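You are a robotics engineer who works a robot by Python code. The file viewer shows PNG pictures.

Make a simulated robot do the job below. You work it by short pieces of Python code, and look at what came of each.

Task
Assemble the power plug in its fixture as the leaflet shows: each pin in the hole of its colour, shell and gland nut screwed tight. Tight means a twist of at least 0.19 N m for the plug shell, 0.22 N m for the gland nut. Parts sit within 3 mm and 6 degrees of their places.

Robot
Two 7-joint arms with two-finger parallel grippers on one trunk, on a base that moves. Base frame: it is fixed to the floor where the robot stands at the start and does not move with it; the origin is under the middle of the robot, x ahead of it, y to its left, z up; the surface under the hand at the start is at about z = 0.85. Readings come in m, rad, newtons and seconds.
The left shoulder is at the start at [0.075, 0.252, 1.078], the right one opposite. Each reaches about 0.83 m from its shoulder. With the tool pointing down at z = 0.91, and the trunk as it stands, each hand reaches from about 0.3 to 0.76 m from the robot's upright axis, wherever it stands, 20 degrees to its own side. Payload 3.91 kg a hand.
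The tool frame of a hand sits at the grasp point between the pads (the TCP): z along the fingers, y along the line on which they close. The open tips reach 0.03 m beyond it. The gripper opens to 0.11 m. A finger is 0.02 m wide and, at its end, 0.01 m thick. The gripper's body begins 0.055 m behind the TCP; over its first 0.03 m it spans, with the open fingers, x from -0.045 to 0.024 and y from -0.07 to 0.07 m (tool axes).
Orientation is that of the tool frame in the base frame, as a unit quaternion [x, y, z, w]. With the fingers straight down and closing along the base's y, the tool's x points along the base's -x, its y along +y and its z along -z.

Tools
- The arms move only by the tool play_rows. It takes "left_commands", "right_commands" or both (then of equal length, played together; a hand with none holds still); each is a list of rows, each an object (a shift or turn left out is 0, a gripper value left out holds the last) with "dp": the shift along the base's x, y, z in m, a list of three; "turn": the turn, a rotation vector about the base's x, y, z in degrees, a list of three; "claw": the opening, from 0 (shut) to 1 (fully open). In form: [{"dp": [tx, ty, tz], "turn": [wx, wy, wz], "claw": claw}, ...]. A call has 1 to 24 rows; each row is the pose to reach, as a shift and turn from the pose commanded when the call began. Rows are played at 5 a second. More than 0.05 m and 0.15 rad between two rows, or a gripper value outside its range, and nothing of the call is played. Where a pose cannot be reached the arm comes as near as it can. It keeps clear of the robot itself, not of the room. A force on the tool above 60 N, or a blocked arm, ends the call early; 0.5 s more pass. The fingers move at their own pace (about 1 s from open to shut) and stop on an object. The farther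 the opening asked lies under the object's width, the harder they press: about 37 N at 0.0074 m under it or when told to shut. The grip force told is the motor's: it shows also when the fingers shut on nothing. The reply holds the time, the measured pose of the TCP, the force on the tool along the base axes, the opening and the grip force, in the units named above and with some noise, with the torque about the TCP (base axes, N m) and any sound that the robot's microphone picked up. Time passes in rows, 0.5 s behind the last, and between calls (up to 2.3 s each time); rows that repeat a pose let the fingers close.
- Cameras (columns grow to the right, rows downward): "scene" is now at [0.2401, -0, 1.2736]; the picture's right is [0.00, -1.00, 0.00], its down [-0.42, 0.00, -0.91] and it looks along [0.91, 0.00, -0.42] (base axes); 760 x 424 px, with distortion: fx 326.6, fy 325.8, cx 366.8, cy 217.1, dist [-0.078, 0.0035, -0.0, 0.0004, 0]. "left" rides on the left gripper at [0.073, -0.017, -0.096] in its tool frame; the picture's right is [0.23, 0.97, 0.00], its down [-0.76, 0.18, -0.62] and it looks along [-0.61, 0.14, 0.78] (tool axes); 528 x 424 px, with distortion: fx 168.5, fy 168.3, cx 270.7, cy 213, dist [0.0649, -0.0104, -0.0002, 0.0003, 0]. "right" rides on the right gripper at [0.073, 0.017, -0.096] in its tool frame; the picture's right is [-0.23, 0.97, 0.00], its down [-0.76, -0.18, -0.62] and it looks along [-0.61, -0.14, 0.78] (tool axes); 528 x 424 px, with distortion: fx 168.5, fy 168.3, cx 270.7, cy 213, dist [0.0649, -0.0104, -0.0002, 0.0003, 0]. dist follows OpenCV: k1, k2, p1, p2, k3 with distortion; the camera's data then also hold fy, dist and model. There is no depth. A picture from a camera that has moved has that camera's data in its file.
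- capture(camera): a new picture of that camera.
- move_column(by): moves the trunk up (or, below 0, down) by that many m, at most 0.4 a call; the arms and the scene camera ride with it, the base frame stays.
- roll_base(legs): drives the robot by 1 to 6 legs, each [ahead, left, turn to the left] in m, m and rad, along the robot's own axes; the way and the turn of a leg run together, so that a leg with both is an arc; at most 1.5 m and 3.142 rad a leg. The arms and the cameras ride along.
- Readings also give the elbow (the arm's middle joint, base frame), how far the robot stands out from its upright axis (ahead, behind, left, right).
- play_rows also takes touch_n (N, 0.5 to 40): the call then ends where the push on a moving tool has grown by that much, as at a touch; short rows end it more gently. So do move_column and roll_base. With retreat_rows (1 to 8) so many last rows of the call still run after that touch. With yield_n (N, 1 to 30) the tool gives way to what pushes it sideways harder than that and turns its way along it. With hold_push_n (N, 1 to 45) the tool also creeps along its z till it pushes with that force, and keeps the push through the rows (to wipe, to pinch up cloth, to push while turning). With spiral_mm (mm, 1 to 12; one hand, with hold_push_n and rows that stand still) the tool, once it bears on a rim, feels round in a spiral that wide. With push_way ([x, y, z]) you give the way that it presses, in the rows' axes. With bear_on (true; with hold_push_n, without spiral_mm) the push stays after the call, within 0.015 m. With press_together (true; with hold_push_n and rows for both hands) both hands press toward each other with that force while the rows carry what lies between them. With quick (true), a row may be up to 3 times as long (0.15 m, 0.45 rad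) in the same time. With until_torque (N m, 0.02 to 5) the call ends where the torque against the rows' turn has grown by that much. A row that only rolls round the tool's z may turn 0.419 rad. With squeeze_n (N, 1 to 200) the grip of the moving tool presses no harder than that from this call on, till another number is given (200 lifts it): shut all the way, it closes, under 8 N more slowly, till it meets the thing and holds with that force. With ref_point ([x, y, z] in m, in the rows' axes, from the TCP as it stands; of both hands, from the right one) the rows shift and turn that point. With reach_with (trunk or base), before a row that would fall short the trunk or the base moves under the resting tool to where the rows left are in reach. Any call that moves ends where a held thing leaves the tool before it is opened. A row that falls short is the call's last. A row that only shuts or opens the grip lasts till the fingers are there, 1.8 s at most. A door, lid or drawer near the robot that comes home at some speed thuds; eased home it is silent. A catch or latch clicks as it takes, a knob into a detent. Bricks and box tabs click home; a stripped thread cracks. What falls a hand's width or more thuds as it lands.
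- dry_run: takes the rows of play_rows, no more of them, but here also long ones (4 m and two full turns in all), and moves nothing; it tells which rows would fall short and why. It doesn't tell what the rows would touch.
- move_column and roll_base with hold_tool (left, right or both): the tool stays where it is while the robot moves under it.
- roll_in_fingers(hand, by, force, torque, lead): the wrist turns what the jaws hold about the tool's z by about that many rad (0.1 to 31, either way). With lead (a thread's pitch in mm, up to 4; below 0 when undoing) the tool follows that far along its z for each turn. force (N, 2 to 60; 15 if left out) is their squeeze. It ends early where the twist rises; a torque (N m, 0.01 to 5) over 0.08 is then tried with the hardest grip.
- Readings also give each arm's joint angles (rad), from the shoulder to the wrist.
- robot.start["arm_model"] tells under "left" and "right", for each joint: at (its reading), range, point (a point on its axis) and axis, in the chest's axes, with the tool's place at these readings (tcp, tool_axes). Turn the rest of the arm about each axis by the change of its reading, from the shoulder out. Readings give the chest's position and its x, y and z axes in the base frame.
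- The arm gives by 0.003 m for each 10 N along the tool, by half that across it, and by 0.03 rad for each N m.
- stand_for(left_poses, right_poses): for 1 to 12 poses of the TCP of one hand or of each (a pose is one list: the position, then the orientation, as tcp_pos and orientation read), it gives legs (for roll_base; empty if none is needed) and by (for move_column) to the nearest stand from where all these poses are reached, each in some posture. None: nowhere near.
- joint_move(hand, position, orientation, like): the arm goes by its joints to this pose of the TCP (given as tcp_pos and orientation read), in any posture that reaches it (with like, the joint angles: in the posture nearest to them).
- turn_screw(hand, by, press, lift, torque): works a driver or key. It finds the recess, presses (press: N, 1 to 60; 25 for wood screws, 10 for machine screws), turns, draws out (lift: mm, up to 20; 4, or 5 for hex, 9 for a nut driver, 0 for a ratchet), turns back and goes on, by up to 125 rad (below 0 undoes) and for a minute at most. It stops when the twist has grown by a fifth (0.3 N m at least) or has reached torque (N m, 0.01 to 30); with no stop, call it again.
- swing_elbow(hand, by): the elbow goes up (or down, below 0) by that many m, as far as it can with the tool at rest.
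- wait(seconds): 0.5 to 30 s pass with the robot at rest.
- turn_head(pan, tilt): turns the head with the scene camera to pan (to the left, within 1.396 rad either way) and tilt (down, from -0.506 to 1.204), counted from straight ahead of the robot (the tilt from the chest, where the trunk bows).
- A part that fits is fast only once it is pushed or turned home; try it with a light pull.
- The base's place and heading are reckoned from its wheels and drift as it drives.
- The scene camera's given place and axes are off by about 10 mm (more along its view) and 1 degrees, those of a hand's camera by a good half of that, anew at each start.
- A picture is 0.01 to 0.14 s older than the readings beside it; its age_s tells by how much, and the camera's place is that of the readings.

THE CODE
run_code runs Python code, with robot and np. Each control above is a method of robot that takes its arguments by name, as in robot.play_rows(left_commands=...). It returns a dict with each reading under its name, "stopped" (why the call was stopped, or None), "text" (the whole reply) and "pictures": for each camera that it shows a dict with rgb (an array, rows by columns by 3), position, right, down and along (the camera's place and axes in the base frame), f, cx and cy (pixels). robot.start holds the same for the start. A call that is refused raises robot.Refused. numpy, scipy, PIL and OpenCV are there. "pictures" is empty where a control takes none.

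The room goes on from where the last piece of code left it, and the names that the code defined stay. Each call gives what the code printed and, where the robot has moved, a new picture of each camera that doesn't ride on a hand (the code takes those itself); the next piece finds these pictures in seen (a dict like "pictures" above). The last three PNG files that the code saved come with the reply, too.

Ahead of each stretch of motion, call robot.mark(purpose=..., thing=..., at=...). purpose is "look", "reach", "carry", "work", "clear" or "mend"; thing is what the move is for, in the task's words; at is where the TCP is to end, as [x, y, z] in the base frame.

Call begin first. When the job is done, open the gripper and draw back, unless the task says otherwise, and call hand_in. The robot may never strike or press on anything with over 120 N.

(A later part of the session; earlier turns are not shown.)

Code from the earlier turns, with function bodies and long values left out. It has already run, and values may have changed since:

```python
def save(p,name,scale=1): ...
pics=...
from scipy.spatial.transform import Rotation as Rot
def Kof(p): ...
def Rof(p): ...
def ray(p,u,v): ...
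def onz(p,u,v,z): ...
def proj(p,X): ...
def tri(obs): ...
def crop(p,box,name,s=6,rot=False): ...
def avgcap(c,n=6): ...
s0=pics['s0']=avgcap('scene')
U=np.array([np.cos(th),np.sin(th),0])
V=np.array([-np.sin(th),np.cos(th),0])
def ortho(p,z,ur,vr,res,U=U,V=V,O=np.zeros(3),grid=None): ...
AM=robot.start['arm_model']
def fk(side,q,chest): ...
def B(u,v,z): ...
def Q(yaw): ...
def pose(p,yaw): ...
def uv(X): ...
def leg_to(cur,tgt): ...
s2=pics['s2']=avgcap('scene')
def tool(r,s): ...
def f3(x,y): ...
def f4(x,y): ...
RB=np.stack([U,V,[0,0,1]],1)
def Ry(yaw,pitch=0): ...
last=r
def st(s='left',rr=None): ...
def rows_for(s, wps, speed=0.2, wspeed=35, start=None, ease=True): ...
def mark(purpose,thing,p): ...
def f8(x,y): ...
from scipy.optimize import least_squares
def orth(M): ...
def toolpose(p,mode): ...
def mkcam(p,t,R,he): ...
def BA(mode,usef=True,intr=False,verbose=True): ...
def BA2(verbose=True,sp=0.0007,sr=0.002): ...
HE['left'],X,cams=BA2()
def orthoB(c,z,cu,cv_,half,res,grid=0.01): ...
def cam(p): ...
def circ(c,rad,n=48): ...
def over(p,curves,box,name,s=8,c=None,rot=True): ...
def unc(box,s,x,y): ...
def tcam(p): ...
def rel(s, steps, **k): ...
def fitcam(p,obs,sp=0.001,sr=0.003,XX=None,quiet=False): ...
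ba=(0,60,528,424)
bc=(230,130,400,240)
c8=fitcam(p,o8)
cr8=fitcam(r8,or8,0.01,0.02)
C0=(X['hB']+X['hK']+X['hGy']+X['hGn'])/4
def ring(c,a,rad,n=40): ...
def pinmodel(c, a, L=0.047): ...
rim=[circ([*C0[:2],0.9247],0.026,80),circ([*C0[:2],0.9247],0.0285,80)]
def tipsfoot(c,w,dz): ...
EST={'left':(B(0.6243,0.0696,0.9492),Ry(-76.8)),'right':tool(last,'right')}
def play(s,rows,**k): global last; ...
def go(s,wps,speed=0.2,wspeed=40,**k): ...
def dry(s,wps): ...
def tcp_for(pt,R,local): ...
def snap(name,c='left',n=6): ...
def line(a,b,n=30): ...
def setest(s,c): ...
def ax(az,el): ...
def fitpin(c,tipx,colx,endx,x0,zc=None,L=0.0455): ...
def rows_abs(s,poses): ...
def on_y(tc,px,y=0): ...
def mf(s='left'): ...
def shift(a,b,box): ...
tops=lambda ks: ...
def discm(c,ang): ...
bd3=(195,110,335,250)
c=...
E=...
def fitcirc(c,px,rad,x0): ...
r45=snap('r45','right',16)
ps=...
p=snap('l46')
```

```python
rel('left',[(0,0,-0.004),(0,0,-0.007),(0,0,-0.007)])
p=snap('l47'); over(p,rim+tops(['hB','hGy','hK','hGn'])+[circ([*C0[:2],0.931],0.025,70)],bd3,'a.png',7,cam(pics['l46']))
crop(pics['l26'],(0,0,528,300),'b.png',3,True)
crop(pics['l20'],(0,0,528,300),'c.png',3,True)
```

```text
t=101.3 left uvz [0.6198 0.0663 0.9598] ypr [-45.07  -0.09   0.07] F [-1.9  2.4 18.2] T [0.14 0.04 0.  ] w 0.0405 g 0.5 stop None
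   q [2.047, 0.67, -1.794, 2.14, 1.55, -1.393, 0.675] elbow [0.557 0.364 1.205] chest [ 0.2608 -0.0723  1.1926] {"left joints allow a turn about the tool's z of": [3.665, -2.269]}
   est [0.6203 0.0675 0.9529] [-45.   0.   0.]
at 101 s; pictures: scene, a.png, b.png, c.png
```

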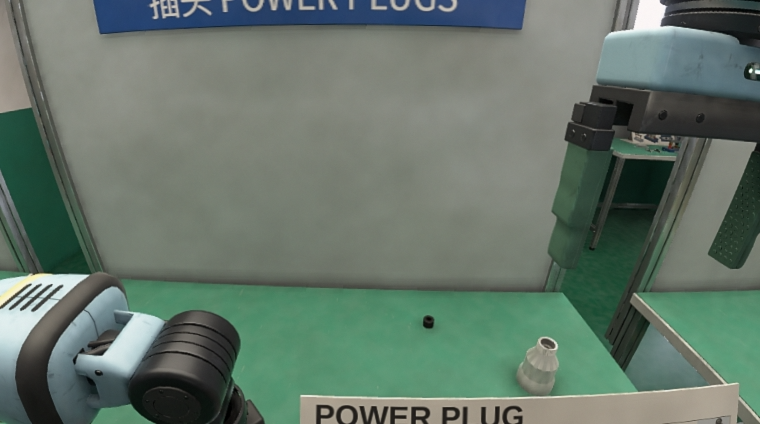

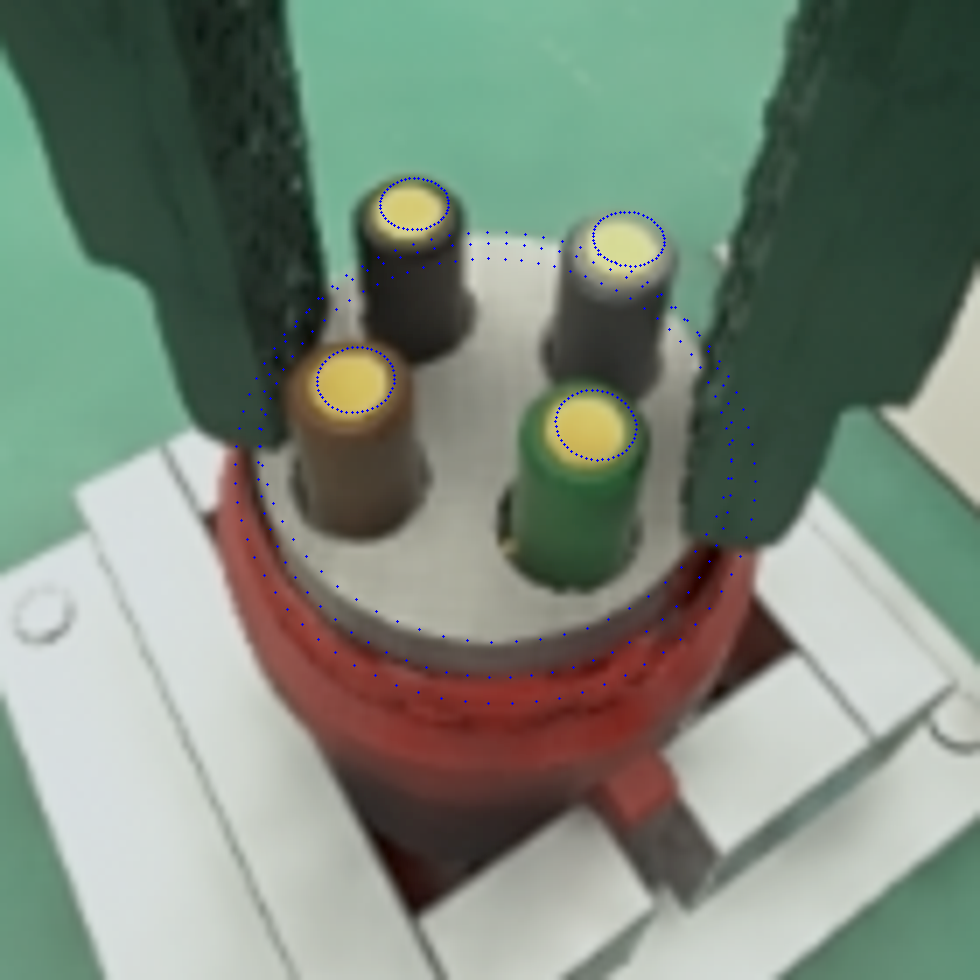

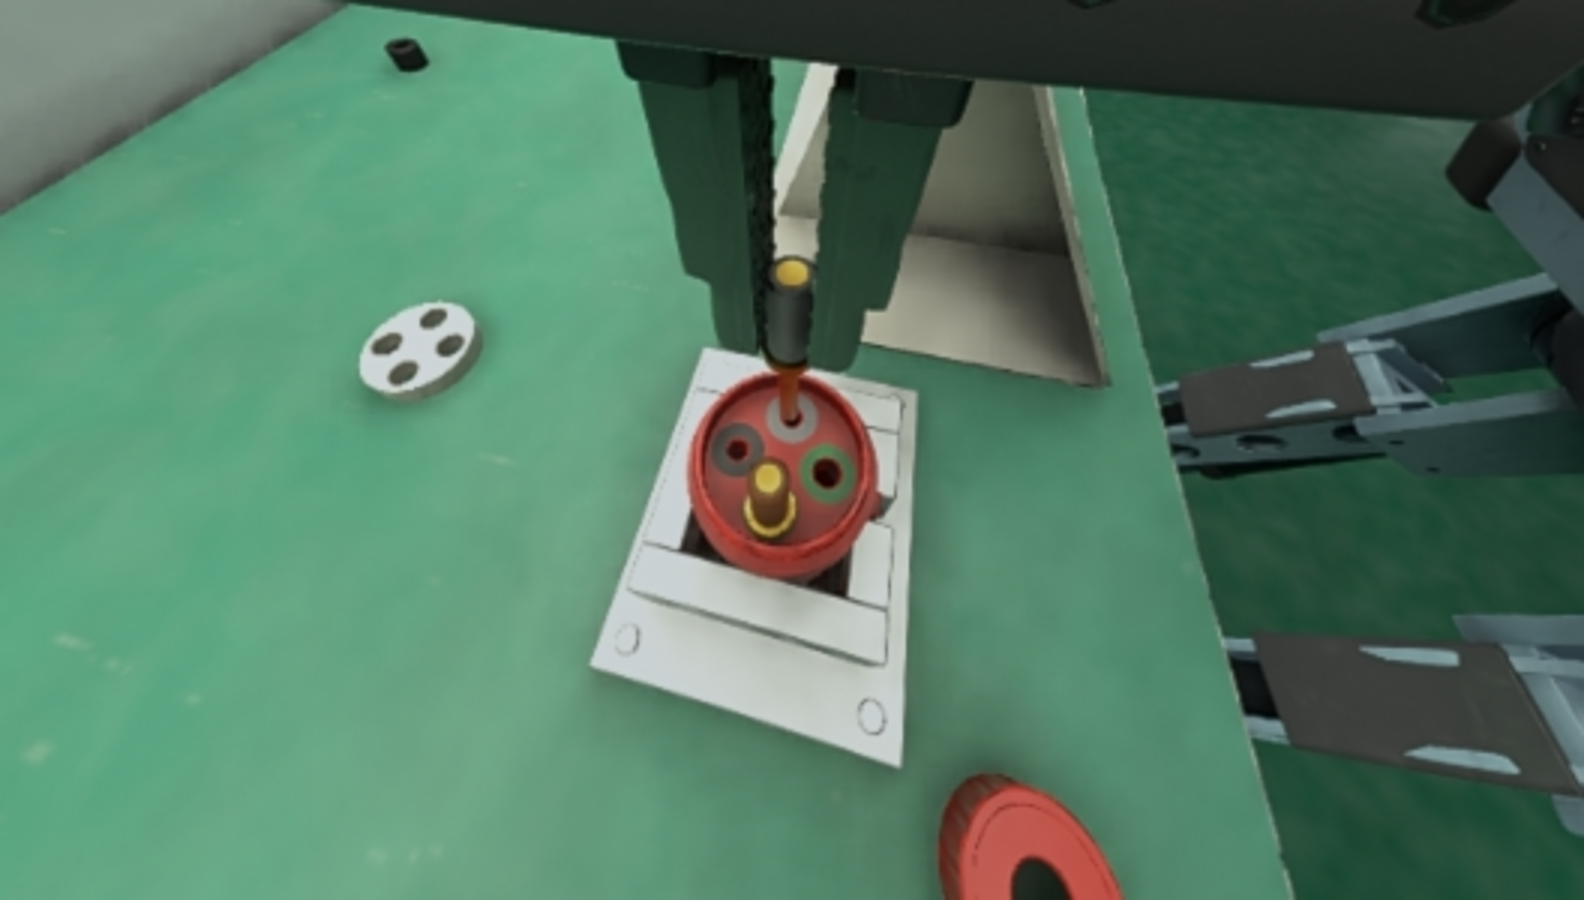

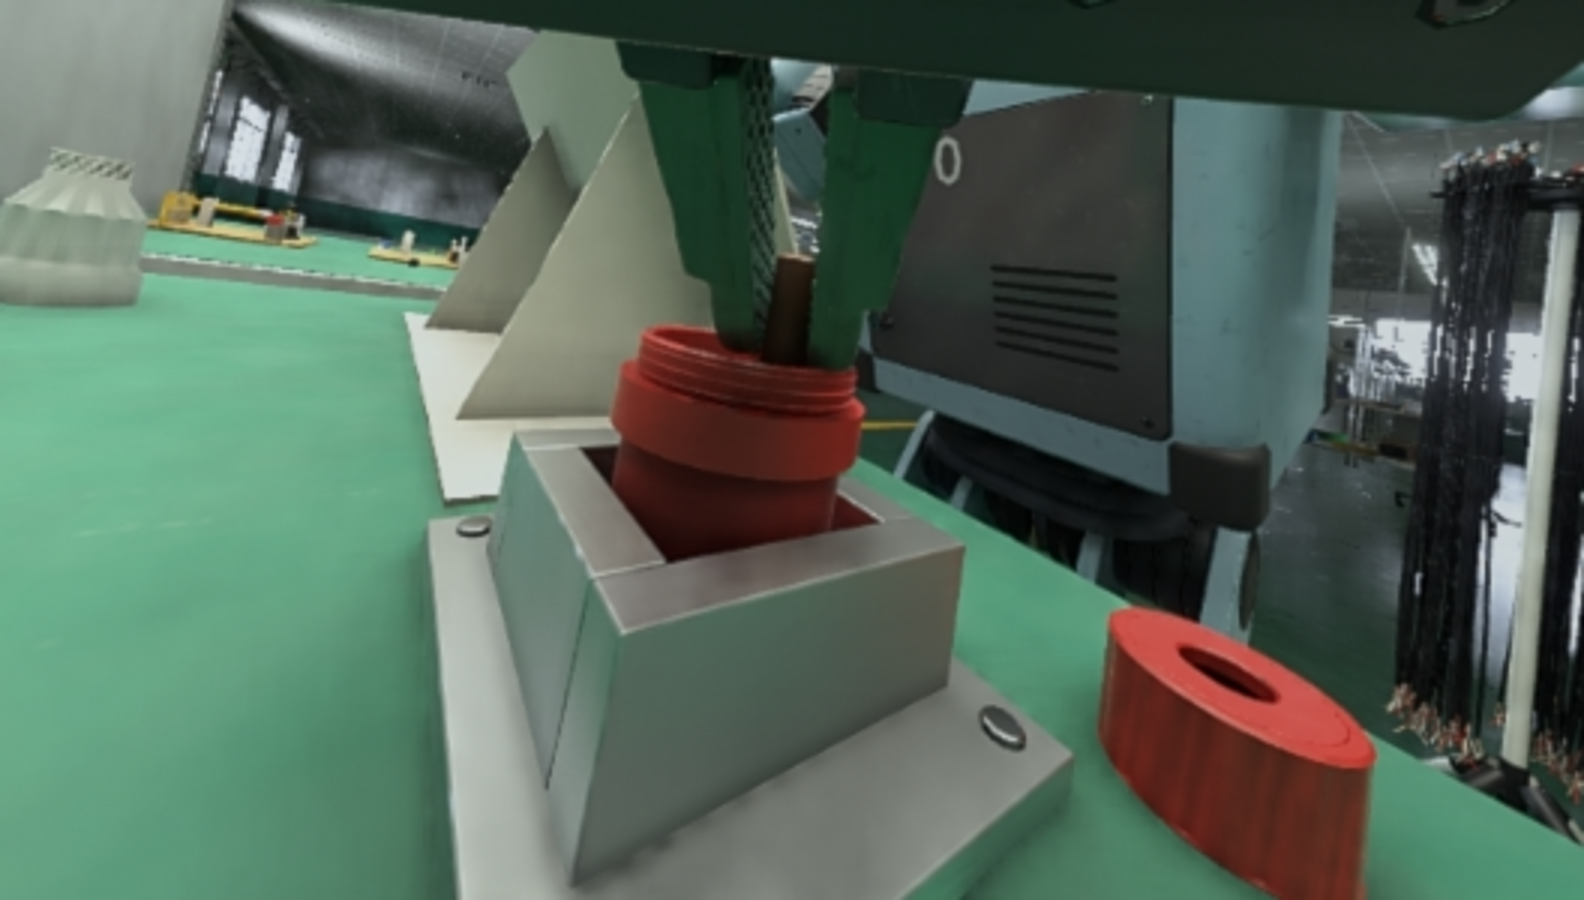

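```python
c20=cam(pics['l20']); c26=cam(pics['l26']); c17=cam(pics['l17'])
t=tri([(c20,*f3(866,390)),(c26,*f3(1462,208)),(c8,*unc(ba,3,1418,575))]); print('far bumper',uv(t[0]),t[1])
def onv(c,px,v):
    o,d=ray(c,*px); return uv(o+d*(v-o@V)/(d@V))
def onu(c,px,u):
    o,d=ray(c,*px); return uv(o+d*(u-o@U)/(d@U))
print('near bumper',onv(c20,f3(1172,515),0.04),onv(c20,f3(1172,445),0.04),onv(c20,f3(1172,100),0.04),onv(c20,f3(1130,535),-0.0))
t=tri([(c20,*f3(92,156)),(cams['l2'],*f3(1358,340)),(cr8,*unc(bc,8,1194,241))]); ST=uv(t[0]); print('shell top',ST,t[1])
t=tri([(c26,*f3(407,54)),(c8,*unc(ba,3,440,433)),(cr8,*unc(bc,8,751,187)),(cams['l2'],*f3(1067,245))]); SE=uv(t[0]); print('seal',SE,t[1])
print('stand',uv(onz(c20,*f3(405,314),0.853)),uv(onz(c20,*f3(446,498),0.853)),uv(onz(c20,*f3(457,416),0.853)),uv(onz(c20,*f3(425,326),0.853)))
print('leaf TR',uv(tri([(c20,*f3(508,68)),(cr8,*f3(1069,376))])[0]))
prof=[(0.8515,0.032),(0.8715,0.032),(0.8785,0.029),(0.9115,0.029),(0.9335,0.016),(0.9465,0.016)]
for n,cc_,nm in(('l20',c20,'a.png'),('l17',c17,'b.png')):
    q=proj(cc_,B(ST[0],ST[1],0.9))[0].astype(int); bb=(q[0]-35,q[1]-40,min(528,q[0]+35),q[1]+40)
    over(pics[n],[circ([ST[0],ST[1],z],r_,40) for z,r_ in prof],bb,nm,12,cc_)
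crop(s2,(410,305,580,400),'c.png',8)
```

```text
far bumper [ 0.2569 -0.2003  0.851 ] [array([-1.3, -0.6]), array([-0.8, -0.7]), array([3. , 2.3])]
near bumper [0.168  0.04   0.8251] [0.1855 0.04   0.8798] [0.2819 0.04   1.1226] [ 0.1179 -0.      0.7834]
shell top [ 0.8531 -0.3834  0.9488] [array([0.7, 0.3]), array([-0.1,  0.4]), array([-0.2, -0.6])]
seal [ 0.9961 -0.2044  0.8656] [array([ 0.5, -0.7]), array([0.2, 0.6]), array([0.1, 0.1]), array([-0.4, -0.4])]
stand [ 0.6696 -0.4478  0.853 ] [ 0.6661 -0.0239  0.853 ] [ 0.6555 -0.1135  0.853 ] [ 0.6565 -0.3825  0.853 ]
leaf TR [ 0.6335 -0.4344  1.1211]
at 101 s; pictures: a.png, b.png, c.png
```

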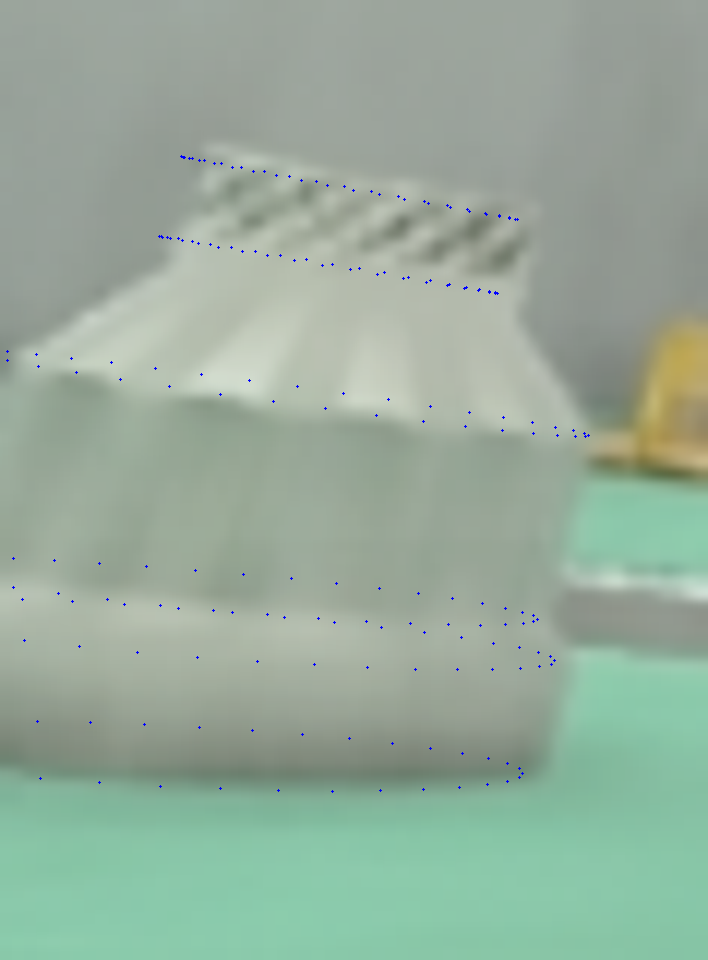

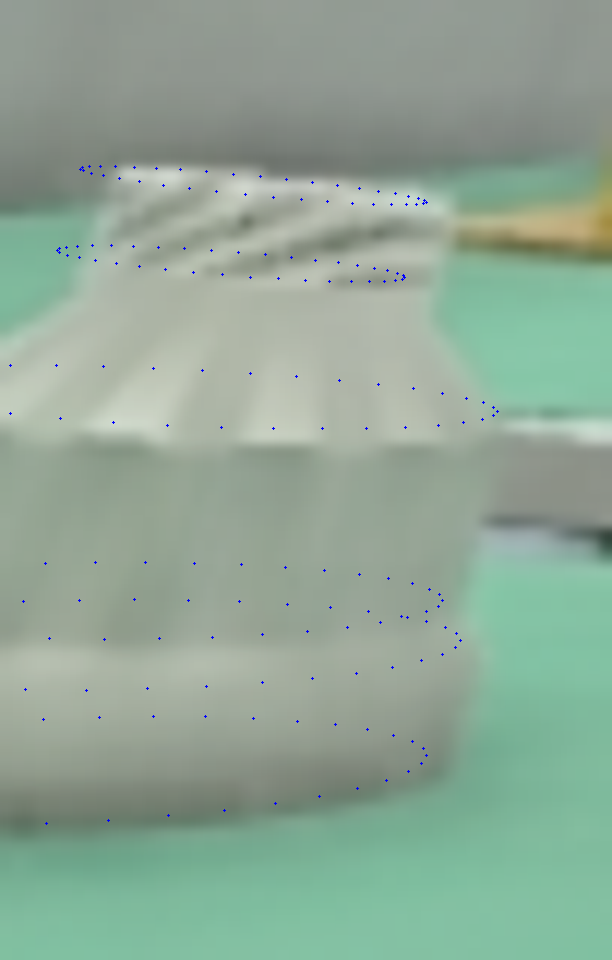

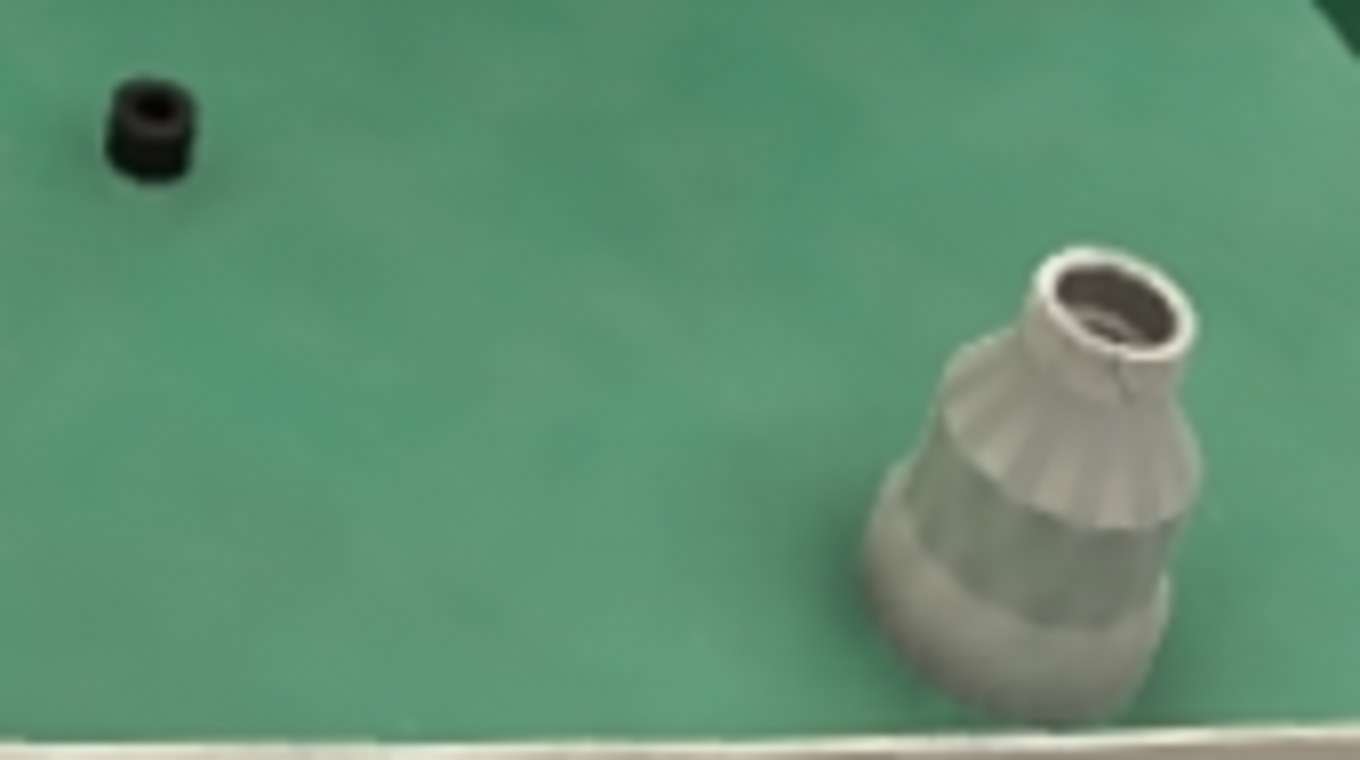

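```python
def ik(s,T,R,q0,ch,ez=None):
    lo,hi=np.array(AM[s]['range']).T
    def f(q):
        P,Rr=fk(s,q,ch)
        return np.r_[(P[-1]-B(*T))*1000,Rot.from_matrix(orth(Rr)@R.T).as_rotvec()*300,(q-q0)*0.5,[(P[3,2]-ez)*60] if ez else []]
    r_=least_squares(f,np.clip(q0,lo+.03,hi-.03),bounds=(lo+.02,hi-.02)); return r_.x,np.linalg.norm(r_.fun[:6])
LT=np.array([[0.63-0.15*b,v,1.12-0.27*b] for v in np.linspace(-0.02,-0.44,43) for b in np.linspace(0,0.5,8)])
def clear(s,q,ch):
    P,_=fk(s,q,ch); P=P@RB
    out=[]
    for a,b in((1,3),(3,5)):
        S=P[a]+np.linspace(0,1,25)[:,None]*(P[b]-P[a]); out.append(np.linalg.norm(S[:,None]-LT[None],axis=2).min())
    return np.round(out,3),P[3].round(3)
ch=(last['chest position'],last['chest axes']); q=np.array(last['right_joint angles']); print(q,clear('right',q,ch))
path=[(0.75,-0.33,1.22),(0.84,-0.38,1.10),(0.852,-0.384,1.0),(0.852,-0.384,0.915),(0.84,-0.37,1.05),(0.76,-0.15,1.10),(0.68,0.04,1.09),(0.62,0.067,1.04),(0.62,0.067,0.98)]
print('min-norm')
for T in path:
    q,e=ik('right',T,Ry(0),q,ch); print(T,q.round(2),round(e,1),clear('right',q,ch))
for ez in(1.32,1.36):
    print('lifted',ez); q=np.array(last['right_joint angles'])
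    for i,T in enumerate(path):
        q,e=ik('right',T,Ry(0),q,ch,ez if i==1 else None); print(T,q.round(2),round(e,1),clear('right',q,ch))
```

```text
[ 2.517  0.682 -1.367  1.754 -0.981  2.005 -1.888] (array([0.254, 0.26 ]), array([ 0.509, -0.511,  1.34 ]))
min-norm
(0.75, -0.33, 1.22) [ 2.36  0.7  -1.51  1.44 -1.29  1.92 -2.34] 0.0 (array([0.214, 0.209]), array([ 0.531, -0.515,  1.296]))
(0.84, -0.38, 1.1) [ 2.16  0.64 -1.62  1.13 -1.45  1.71 -2.64] 0.0 (array([0.153, 0.137]), array([ 0.559, -0.498,  1.243]))
(0.852, -0.384, 1.0) [ 2.    0.63 -1.66  1.11 -1.51  1.54 -2.67] 0.0 (array([0.116, 0.081]), array([ 0.565, -0.498,  1.197]))
(0.852, -0.384, 0.915) [ 1.87  0.61 -1.69  1.07 -1.55  1.4  -2.68] 0.0 (array([0.089, 0.036]), array([ 0.568, -0.492,  1.158]))
(0.84, -0.37, 1.05) [ 2.08  0.65 -1.63  1.18 -1.48  1.62 -2.61] 0.0 (array([0.136, 0.109]), array([ 0.561, -0.501,  1.221]))
(0.76, -0.15, 1.1) [ 2.17  0.35 -1.59  1.44 -1.37  1.66 -2.04] 0.0 (array([0.142, 0.141]), array([ 0.595, -0.409,  1.257]))
(0.68, 0.04, 1.09) [ 2.18 -0.11 -1.57  1.28 -1.34  1.61 -1.75] 0.0 (array([0.144, 0.144]), array([ 0.598, -0.257,  1.261]))
(0.62, 0.067, 1.04) [ 2.12 -0.16 -1.62  1.44 -1.39  1.52 -1.55] 0.0 (array([0.125, 0.114]), array([ 0.598, -0.241,  1.241]))
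(0.62, 0.067, 0.98) [ 2.03 -0.17 -1.71  1.45 -1.47  1.43 -1.53] 0.0 (array([0.094, 0.063]), array([ 0.602, -0.239,  1.209]))
lifted 1.32
(0.75, -0.33, 1.22) [ 2.36  0.7  -1.51  1.44 -1.29  1.92 -2.34] 0.0 (array([0.214, 0.209]), array([ 0.531, -0.515,  1.296]))
(0.84, -0.38, 1.1) [ 2.48  0.53 -2.28  1.13 -0.98  1.42 -2.75] 0.0 (array([0.216, 0.19 ]), array([ 0.547, -0.473,  1.319]))
(0.852, -0.384, 1.0) [ 2.31  0.52 -2.31  1.11 -1.02  1.25 -2.76] 0.0 (array([0.167, 0.128]), array([ 0.567, -0.471,  1.272]))
(0.852, -0.384, 0.915) [ 2.15  0.5  -2.33  1.07 -1.05  1.11 -2.76] 0.0 (array([0.121, 0.077]), array([ 0.58 , -0.464,  1.227]))
(0.84, -0.37, 1.05) [ 2.41  0.53 -2.3   1.18 -1.01  1.32 -2.71] 0.0 (array([0.198, 0.161]), array([ 0.555, -0.473,  1.301]))
(0.76, -0.15, 1.1) [ 2.56  0.22 -2.19  1.44 -0.89  1.28 -2.22] 0.0 (array([0.242, 0.204]), array([ 0.559, -0.374,  1.361]))
(0.68, 0.04, 1.09) [ 2.55 -0.21 -2.06  1.28 -0.78  1.25 -1.94] 0.0 (array([0.241, 0.175]), array([ 0.551, -0.23 ,  1.355]))
(0.62, 0.067, 1.04) [ 2.56 -0.28 -2.07  1.44 -0.8   1.09 -1.77] 0.0 (array([0.243, 0.137]), array([ 0.543, -0.206,  1.353]))
(0.62, 0.067, 0.98) [ 2.47 -0.33 -2.16  1.45 -0.86  0.98 -1.74] 0.0 (array([0.217, 0.09 ]), array([ 0.553, -0.192,  1.324]))
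lifted 1.36
(0.75, -0.33, 1.22) [ 2.36  0.7  -1.51  1.44 -1.29  1.92 -2.34] 0.0 (array([0.214, 0.209]), array([ 0.531, -0.515,  1.296]))
(0.84, -0.38, 1.1) [ 2.57  0.43 -2.55  1.13 -0.75  1.31 -2.85] 0.0 (array([0.238, 0.206]), array([ 0.544, -0.449,  1.347]))
(0.852, -0.384, 1.0) [ 2.39  0.43 -2.55  1.11 -0.8   1.15 -2.84] 0.0 (array([0.186, 0.143]), array([ 0.569, -0.449,  1.296]))
(0.852, -0.384, 0.915) [ 2.23  0.42 -2.55  1.07 -0.84  1.02 -2.84] 0.0 (array([0.136, 0.092]), array([ 0.585, -0.444,  1.248]))
(0.84, -0.37, 1.05) [ 2.5   0.44 -2.53  1.18 -0.8   1.22 -2.79] 0.0 (array([0.218, 0.176]), array([ 0.555, -0.451,  1.326]))
(0.76, -0.15, 1.1) [ 2.68  0.12 -2.39  1.44 -0.67  1.16 -2.35] 0.0 (array([0.267, 0.209]), array([ 0.543, -0.345,  1.39 ]))
(0.68, 0.04, 1.09) [ 2.67 -0.28 -2.23  1.28 -0.55  1.16 -2.07] 0.0 (array([0.268, 0.177]), array([ 0.526, -0.209,  1.379]))
(0.62, 0.067, 1.04) [ 2.7  -0.37 -2.22  1.44 -0.54  0.99 -1.92] 0.0 (array([0.274, 0.14 ]), array([ 0.512, -0.181,  1.378]))
(0.62, 0.067, 0.98) [ 2.54 -0.38 -2.23  1.45 -0.72  0.92 -1.82] 0.0 (array([0.235, 0.093]), array([ 0.538, -0.178,  1.338]))
at 101 s; pictures: none, as the robot has not moved
```

```python
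mark('clear','white pin disc',(0.545,0.25,0.975))
go('left',[((0.6203,0.0675,0.988),Ry(-45),0.4),((0.60,0.12,1.0),Ry(-60,10),0.6),((0.545,0.25,0.975),Ry(-95,35),0.8)],speed=0.14)
p=snap('l48'); crop(p,(100,60,430,300),'b.png',4,True)
mark('reach','plug shell',(0.852,-0.384,0.915))
last=robot.move_column(by=0.065); st('left'); st('right'); print(last['chest axes'],last['trunk travel left (down, up)'])
p=snap('l49'); crop(p,(0,0,528,300),'a.png',3,True)
```

```text
t=104.0 left uvz [0.5443 0.2479 0.9759] ypr [-94.9  -34.98   0.2 ] F [0.1 0.  0.8] T [0.01 0.   0.02] w 0.0887 g 0.1 stop None
   q [1.887, 1.623, -1.696, 2.251, 2.021, -1.138, -1.187] elbow [0.293 0.516 1.18 ] chest [ 0.2622 -0.0722  1.1916] {"left joints allow a turn about the tool's z of": [1.745, -4.189]}
   est [0.545 0.25  0.975] [-95. -35.   0.]
t=105.3 left uvz [0.5441 0.249  1.0418] ypr [-94.89 -34.95  -0.34] F [-0.1  0.3 -0.7] T [-0.01 -0.03 -0.01] w 0.0887 g 0.1 stop None
   q [1.019, 1.489, -1.026, 2.112, 2.009, -1.19, -1.182] elbow [0.29  0.51  1.231] chest [ 0.2186 -0.0722  1.2575] {}
t=105.3 right uvz [ 0.6202 -0.2602  1.3574] ypr [-0.02  0.25  0.06] F [ 0.1 -0.8 -0.6] T [-0.03  0.05  0.02] w 0.1099 g 0.1 stop None
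   q [2.26, 0.635, -1.41, 1.62, -1.066, 2.004, -2.007] elbow [ 0.481 -0.497  1.405] chest [ 0.2186 -0.0722  1.2575] {}
[[0.8734, -0.4639, -0.1481], [0.4691, 0.8832, 0.0], [0.1308, -0.0695, 0.989]] [-0.508, 0.006]
at 105 s; pictures: scene, b.png, a.png
```

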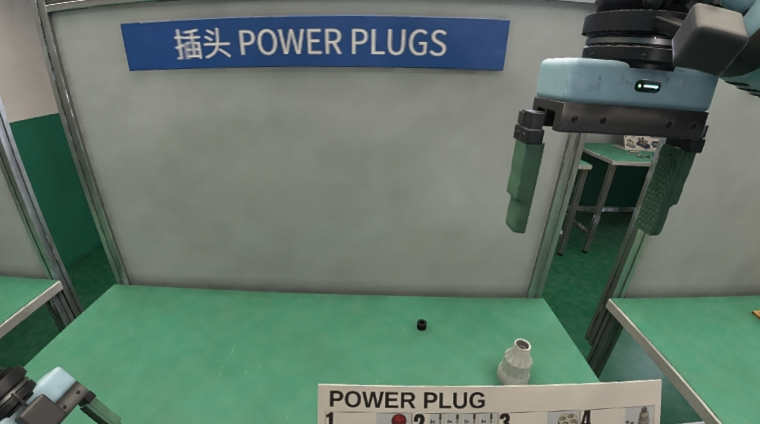

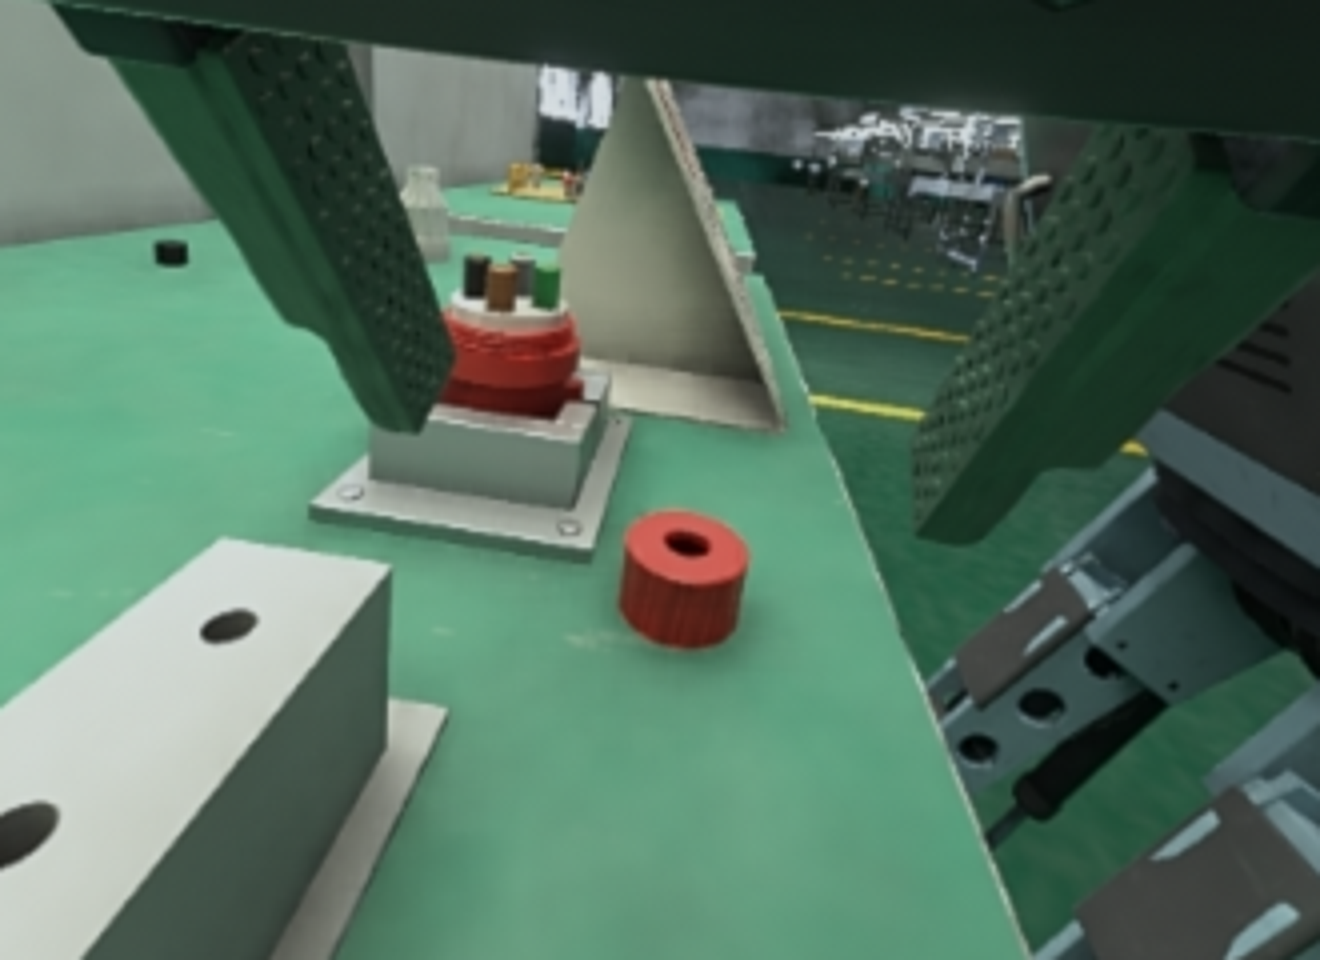

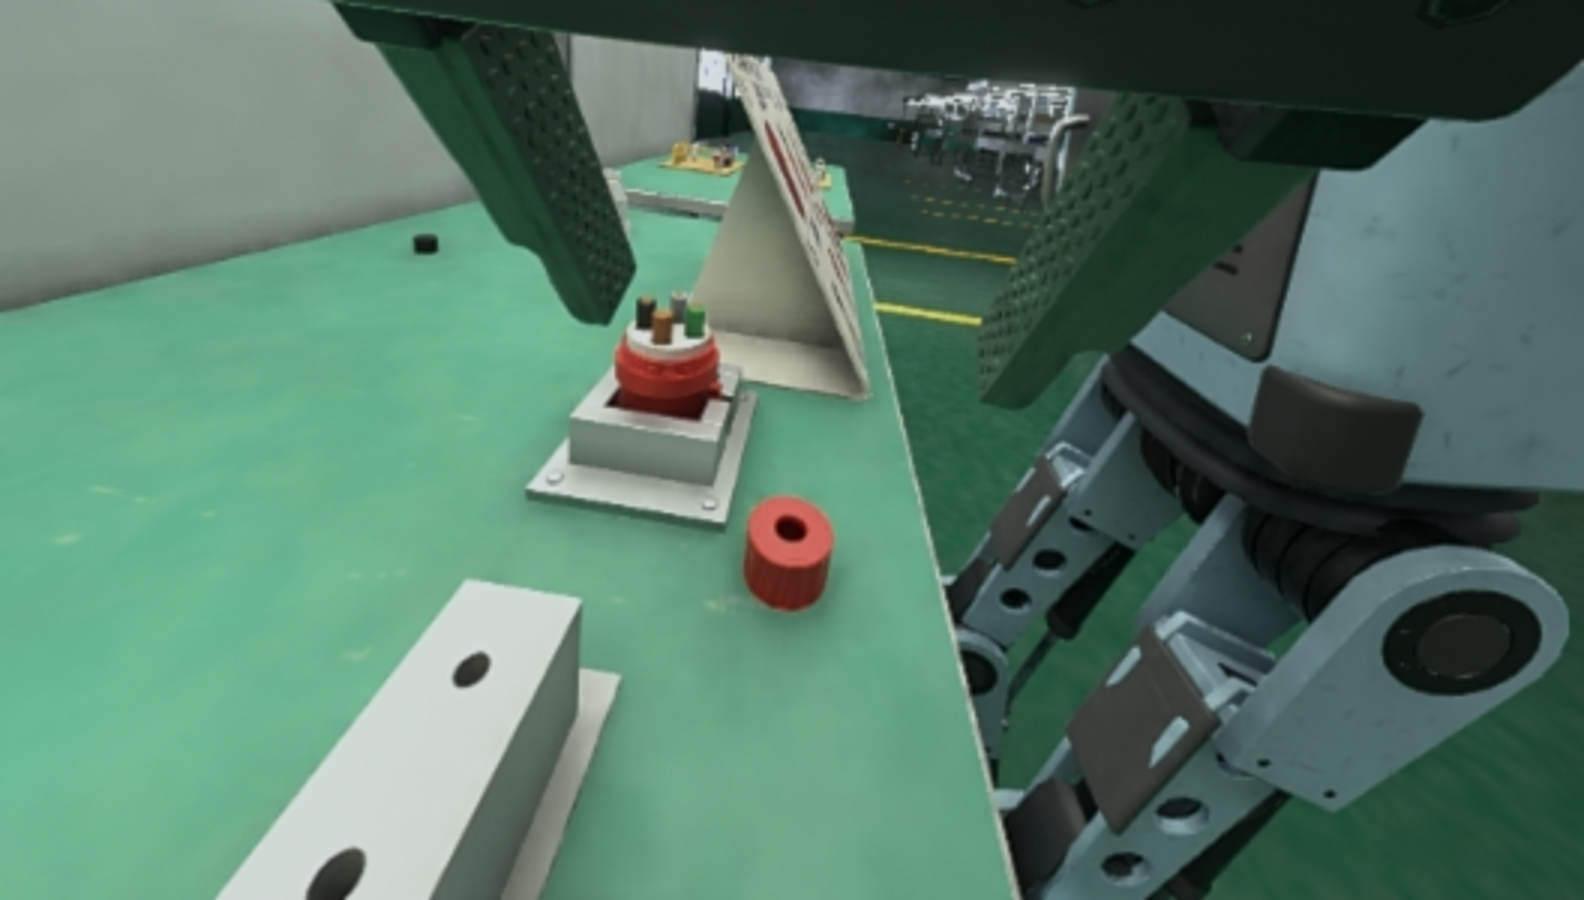

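```python
for s in('left','right'): EST[s]=tool(last,s)
EST['left']=(EST['left'][0],Ry(-95,35)); EST['right']=(EST['right'][0],Ry(0))
p=snap('l49')
c=fitcam(p,{k:f3(*v) for k,v in dict(sBL=(555,478),sFL=(710,504),fBL=(527,489),fFL=(725,520),tBR=(467,579),tFR=(581,598),rH=(471,669),rHGy=(335,877),rFR=(620,675),nut=(790,527)).items()}); c49=c
print('bumper',onv(c,f3(1250,430),0.02),onv(c,f3(1270,368),0.02),'ring',onv(c,f3(1103,385),-0.1))
print('thigh',onv(c,f3(1170,615),0.0),onv(c,f3(1070,730),0.0),onv(c,f3(1225,740),0.06),onv(c,f3(1120,830),0.06),'knee',onv(c,f3(1010,830),0.0), 'hip',onv(c,f3(1460,642),0.07))
print('edge',uv(onz(c,*f3(945,600),0.8515)),uv(onz(c,*f3(1010,880),0.8515)))
print('edge thickness',onu(s0,(305/2,600/2),0.453),onu(s0,(306/2,622/2),0.453),onu(s0,(330/2,660/2),0.48))
r49=snap('r49','right'); s49=snap('s49','scene')
for fw in(0.12,0.14):
    ch=(np.array(last['chest position'])+fw*U,last['chest axes']); q=np.array(last['right_joint angles']); print(fw)
    for T,R in [((0.85,-0.38,1.1),Ry(0)),((0.852,-0.384,0.915),Ry(0)),((0.76,-0.15,1.10),Ry(0)),((0.62,0.067,0.98),Ry(0)),((0.8,-0.08,1.1),Ry(0,10))]+[(tcp_for((0.996,-0.204,0.86),Ry(10,a),(0,0,0.028)),Ry(10,a)) for a in(20,25,30)]:
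        q,e=ik('right',T,R,q,ch); print(np.round(T,3),q.round(2),round(e,1),clear('right',q,ch))
    T,R=tcp_for((0.996,-0.204,0.86),Ry(10,22),(0,0,0.028)),Ry(10,22); q,e=ik('right',T,R,q,ch,1.27); print('up',q.round(2),round(e,1),clear('right',q,ch))
```

```text
fit d [ 0.0006  0.0004  0.     -0.0013 -0.0085  0.0041] res px [-0.2  0.4  0.3  0.5  0.4  0.1  0.2 -0.8  0.2  0.   0.1 -0.1 -0.3  0.3 -0.1 -0.2 -0.2  0.2 -0.1 -0.4] true tcp [0.5447 0.2494 1.0418]
bumper [0.2487 0.02   0.9037] [0.2524 0.02   0.9475] ring [ 0.2656 -0.1     0.863 ]
thigh [0.2328 0.     0.7297] [0.2721 0.     0.5948] [0.228  0.06   0.6998] [0.2657 0.06   0.5969] knee [0.2928 0.     0.4656] hip [0.1536 0.07   0.8217]
edge [0.4543 0.1449 0.8515] [0.4555 0.2352 0.8515]
edge thickness [0.453 0.733 0.853] [0.453  0.7501 0.8168] [0.48   0.7955 0.719 ]
0.12
[ 0.85 -0.38  1.1 ] [ 1.85  0.86 -1.66  1.57 -1.48  1.58 -2.44] 0.0 (array([0.191, 0.183]), array([ 0.597, -0.557,  1.284]))
[ 0.852 -0.384  0.915] [ 1.55  0.8  -1.77  1.45 -1.65  1.24 -2.46] 0.0 (array([0.131, 0.093]), array([ 0.607, -0.542,  1.207]))
[ 0.76 -0.15  1.1 ] [ 1.88  0.46 -1.65  1.83 -1.44  1.52 -1.78] 0.0 (array([0.173, 0.185]), array([ 0.667, -0.444,  1.301]))
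[0.62  0.067 0.98 ] [ 1.66 -0.2  -1.77  1.65 -1.65  1.39 -1.28] 0.0 (array([0.112, 0.066]), array([ 0.678, -0.231,  1.228]))
[ 0.8  -0.08  1.1 ] [ 1.88  0.25 -1.67  1.66 -1.6   1.47 -1.73] 0.0 (array([0.173, 0.192]), array([ 0.685, -0.377,  1.304]))
[ 0.987 -0.206  0.886] [ 1.49  0.23 -1.81  0.88 -1.77  0.91 -2.54] 0.0 (array([0.064, 0.073]), array([ 0.679, -0.373,  1.174]))
[ 0.984 -0.206  0.885] [ 1.5   0.29 -1.84  1.   -1.89  0.83 -2.4 ] 0.0 (array([0.065, 0.071]), array([ 0.676, -0.391,  1.175]))
[ 0.982 -0.206  0.884] [ 1.49  0.33 -1.85  1.1  -2.05  0.77 -2.25] 0.0 (array([0.062, 0.068]), array([ 0.672, -0.405,  1.173]))
up [ 1.76  0.07 -2.55  0.93 -1.1   0.54 -2.54] 0.1 (array([0.125, 0.135]), array([ 0.692, -0.332,  1.243]))
0.14
[ 0.85 -0.38  1.1 ] [ 1.86  0.91 -1.66  1.66 -1.48  1.58 -2.39] 0.0 (array([0.189, 0.187]), array([ 0.605, -0.568,  1.283]))
[ 0.852 -0.384  0.915] [ 1.55  0.85 -1.78  1.55 -1.68  1.24 -2.41] 0.0 (array([0.134, 0.102]), array([ 0.616, -0.554,  1.209]))
[ 0.76 -0.15  1.1 ] [ 1.88  0.47 -1.65  1.9  -1.44  1.52 -1.72] 0.0 (array([0.172, 0.19 ]), array([ 0.685, -0.449,  1.302]))
[0.62  0.067 0.98 ] [ 1.65 -0.21 -1.78  1.7  -1.66  1.39 -1.22] 0.0 (array([0.113, 0.067]), array([ 0.697, -0.226,  1.228]))
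[ 0.8  -0.08  1.1 ] [ 1.88  0.26 -1.66  1.74 -1.6   1.48 -1.67] 0.0 (array([0.172, 0.199]), array([ 0.704, -0.382,  1.305]))
[ 0.987 -0.206  0.886] [ 1.51  0.29 -1.84  1.03 -1.82  0.91 -2.42] 0.0 (array([0.074, 0.09 ]), array([ 0.697, -0.393,  1.18 ]))
[ 0.984 -0.206  0.885] [ 1.51  0.34 -1.86  1.14 -1.95  0.84 -2.29] 0.0 (array([0.074, 0.087]), array([ 0.693, -0.408,  1.18 ]))
[ 0.982 -0.206  0.884] [ 1.5   0.38 -1.87  1.22 -2.11  0.79 -2.15] 0.0 (array([0.07 , 0.082]), array([ 0.689, -0.42 ,  1.177]))
up [ 1.8   0.11 -2.55  1.08 -1.25  0.5  -2.38] 0.0 (array([0.137, 0.156]), array([ 0.712, -0.343,  1.258]))
at 105 s; pictures: none, as the robot has not moved
```

```python
last=robot.roll_base(legs=[[0.13,0,0]]); st('left'); st('right'); print(last['robot x, y, heading'])
for s in('left','right'): EST[s]=tool(last,s)
l50=snap('l50'); r50=snap('r50','right',10); s50=snap('s50','scene')
crop(l50,(0,0,528,300),'a.png',3,True); crop(r50,(0,0,528,300),'b.png',3,True); crop(r49,(0,0,528,300),'c.png',3,True)
```

```text
t=107.2 left uvz [0.6753 0.2476 1.0415] ypr [-95.25 -34.91  -0.06] F [0.3 0.1 0.4] T [-0.01 -0.05  0.02] w 0.0887 g 0.1 stop None
   q [0.984, 1.489, -0.988, 2.115, 2.005, -1.192, -1.182] elbow [0.414 0.509 1.233] chest [ 0.3465 -0.0717  1.2573] {}
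t=107.2 right uvz [ 0.7487 -0.261   1.359 ] ypr [-0.24  0.11 -0.03] F [ 0.4 -0.  -0.5] T [ 0.   -0.01 -0.03] w 0.1099 g 0.1 stop None
   q [2.264, 0.635, -1.408, 1.621, -1.065, 2.004, -2.005] elbow [ 0.612 -0.498  1.406] chest [ 0.3465 -0.0717  1.2573] {}
[0.2794, -0.2337, -0.487]
at 107 s; pictures: scene, a.png, b.png, c.png
```

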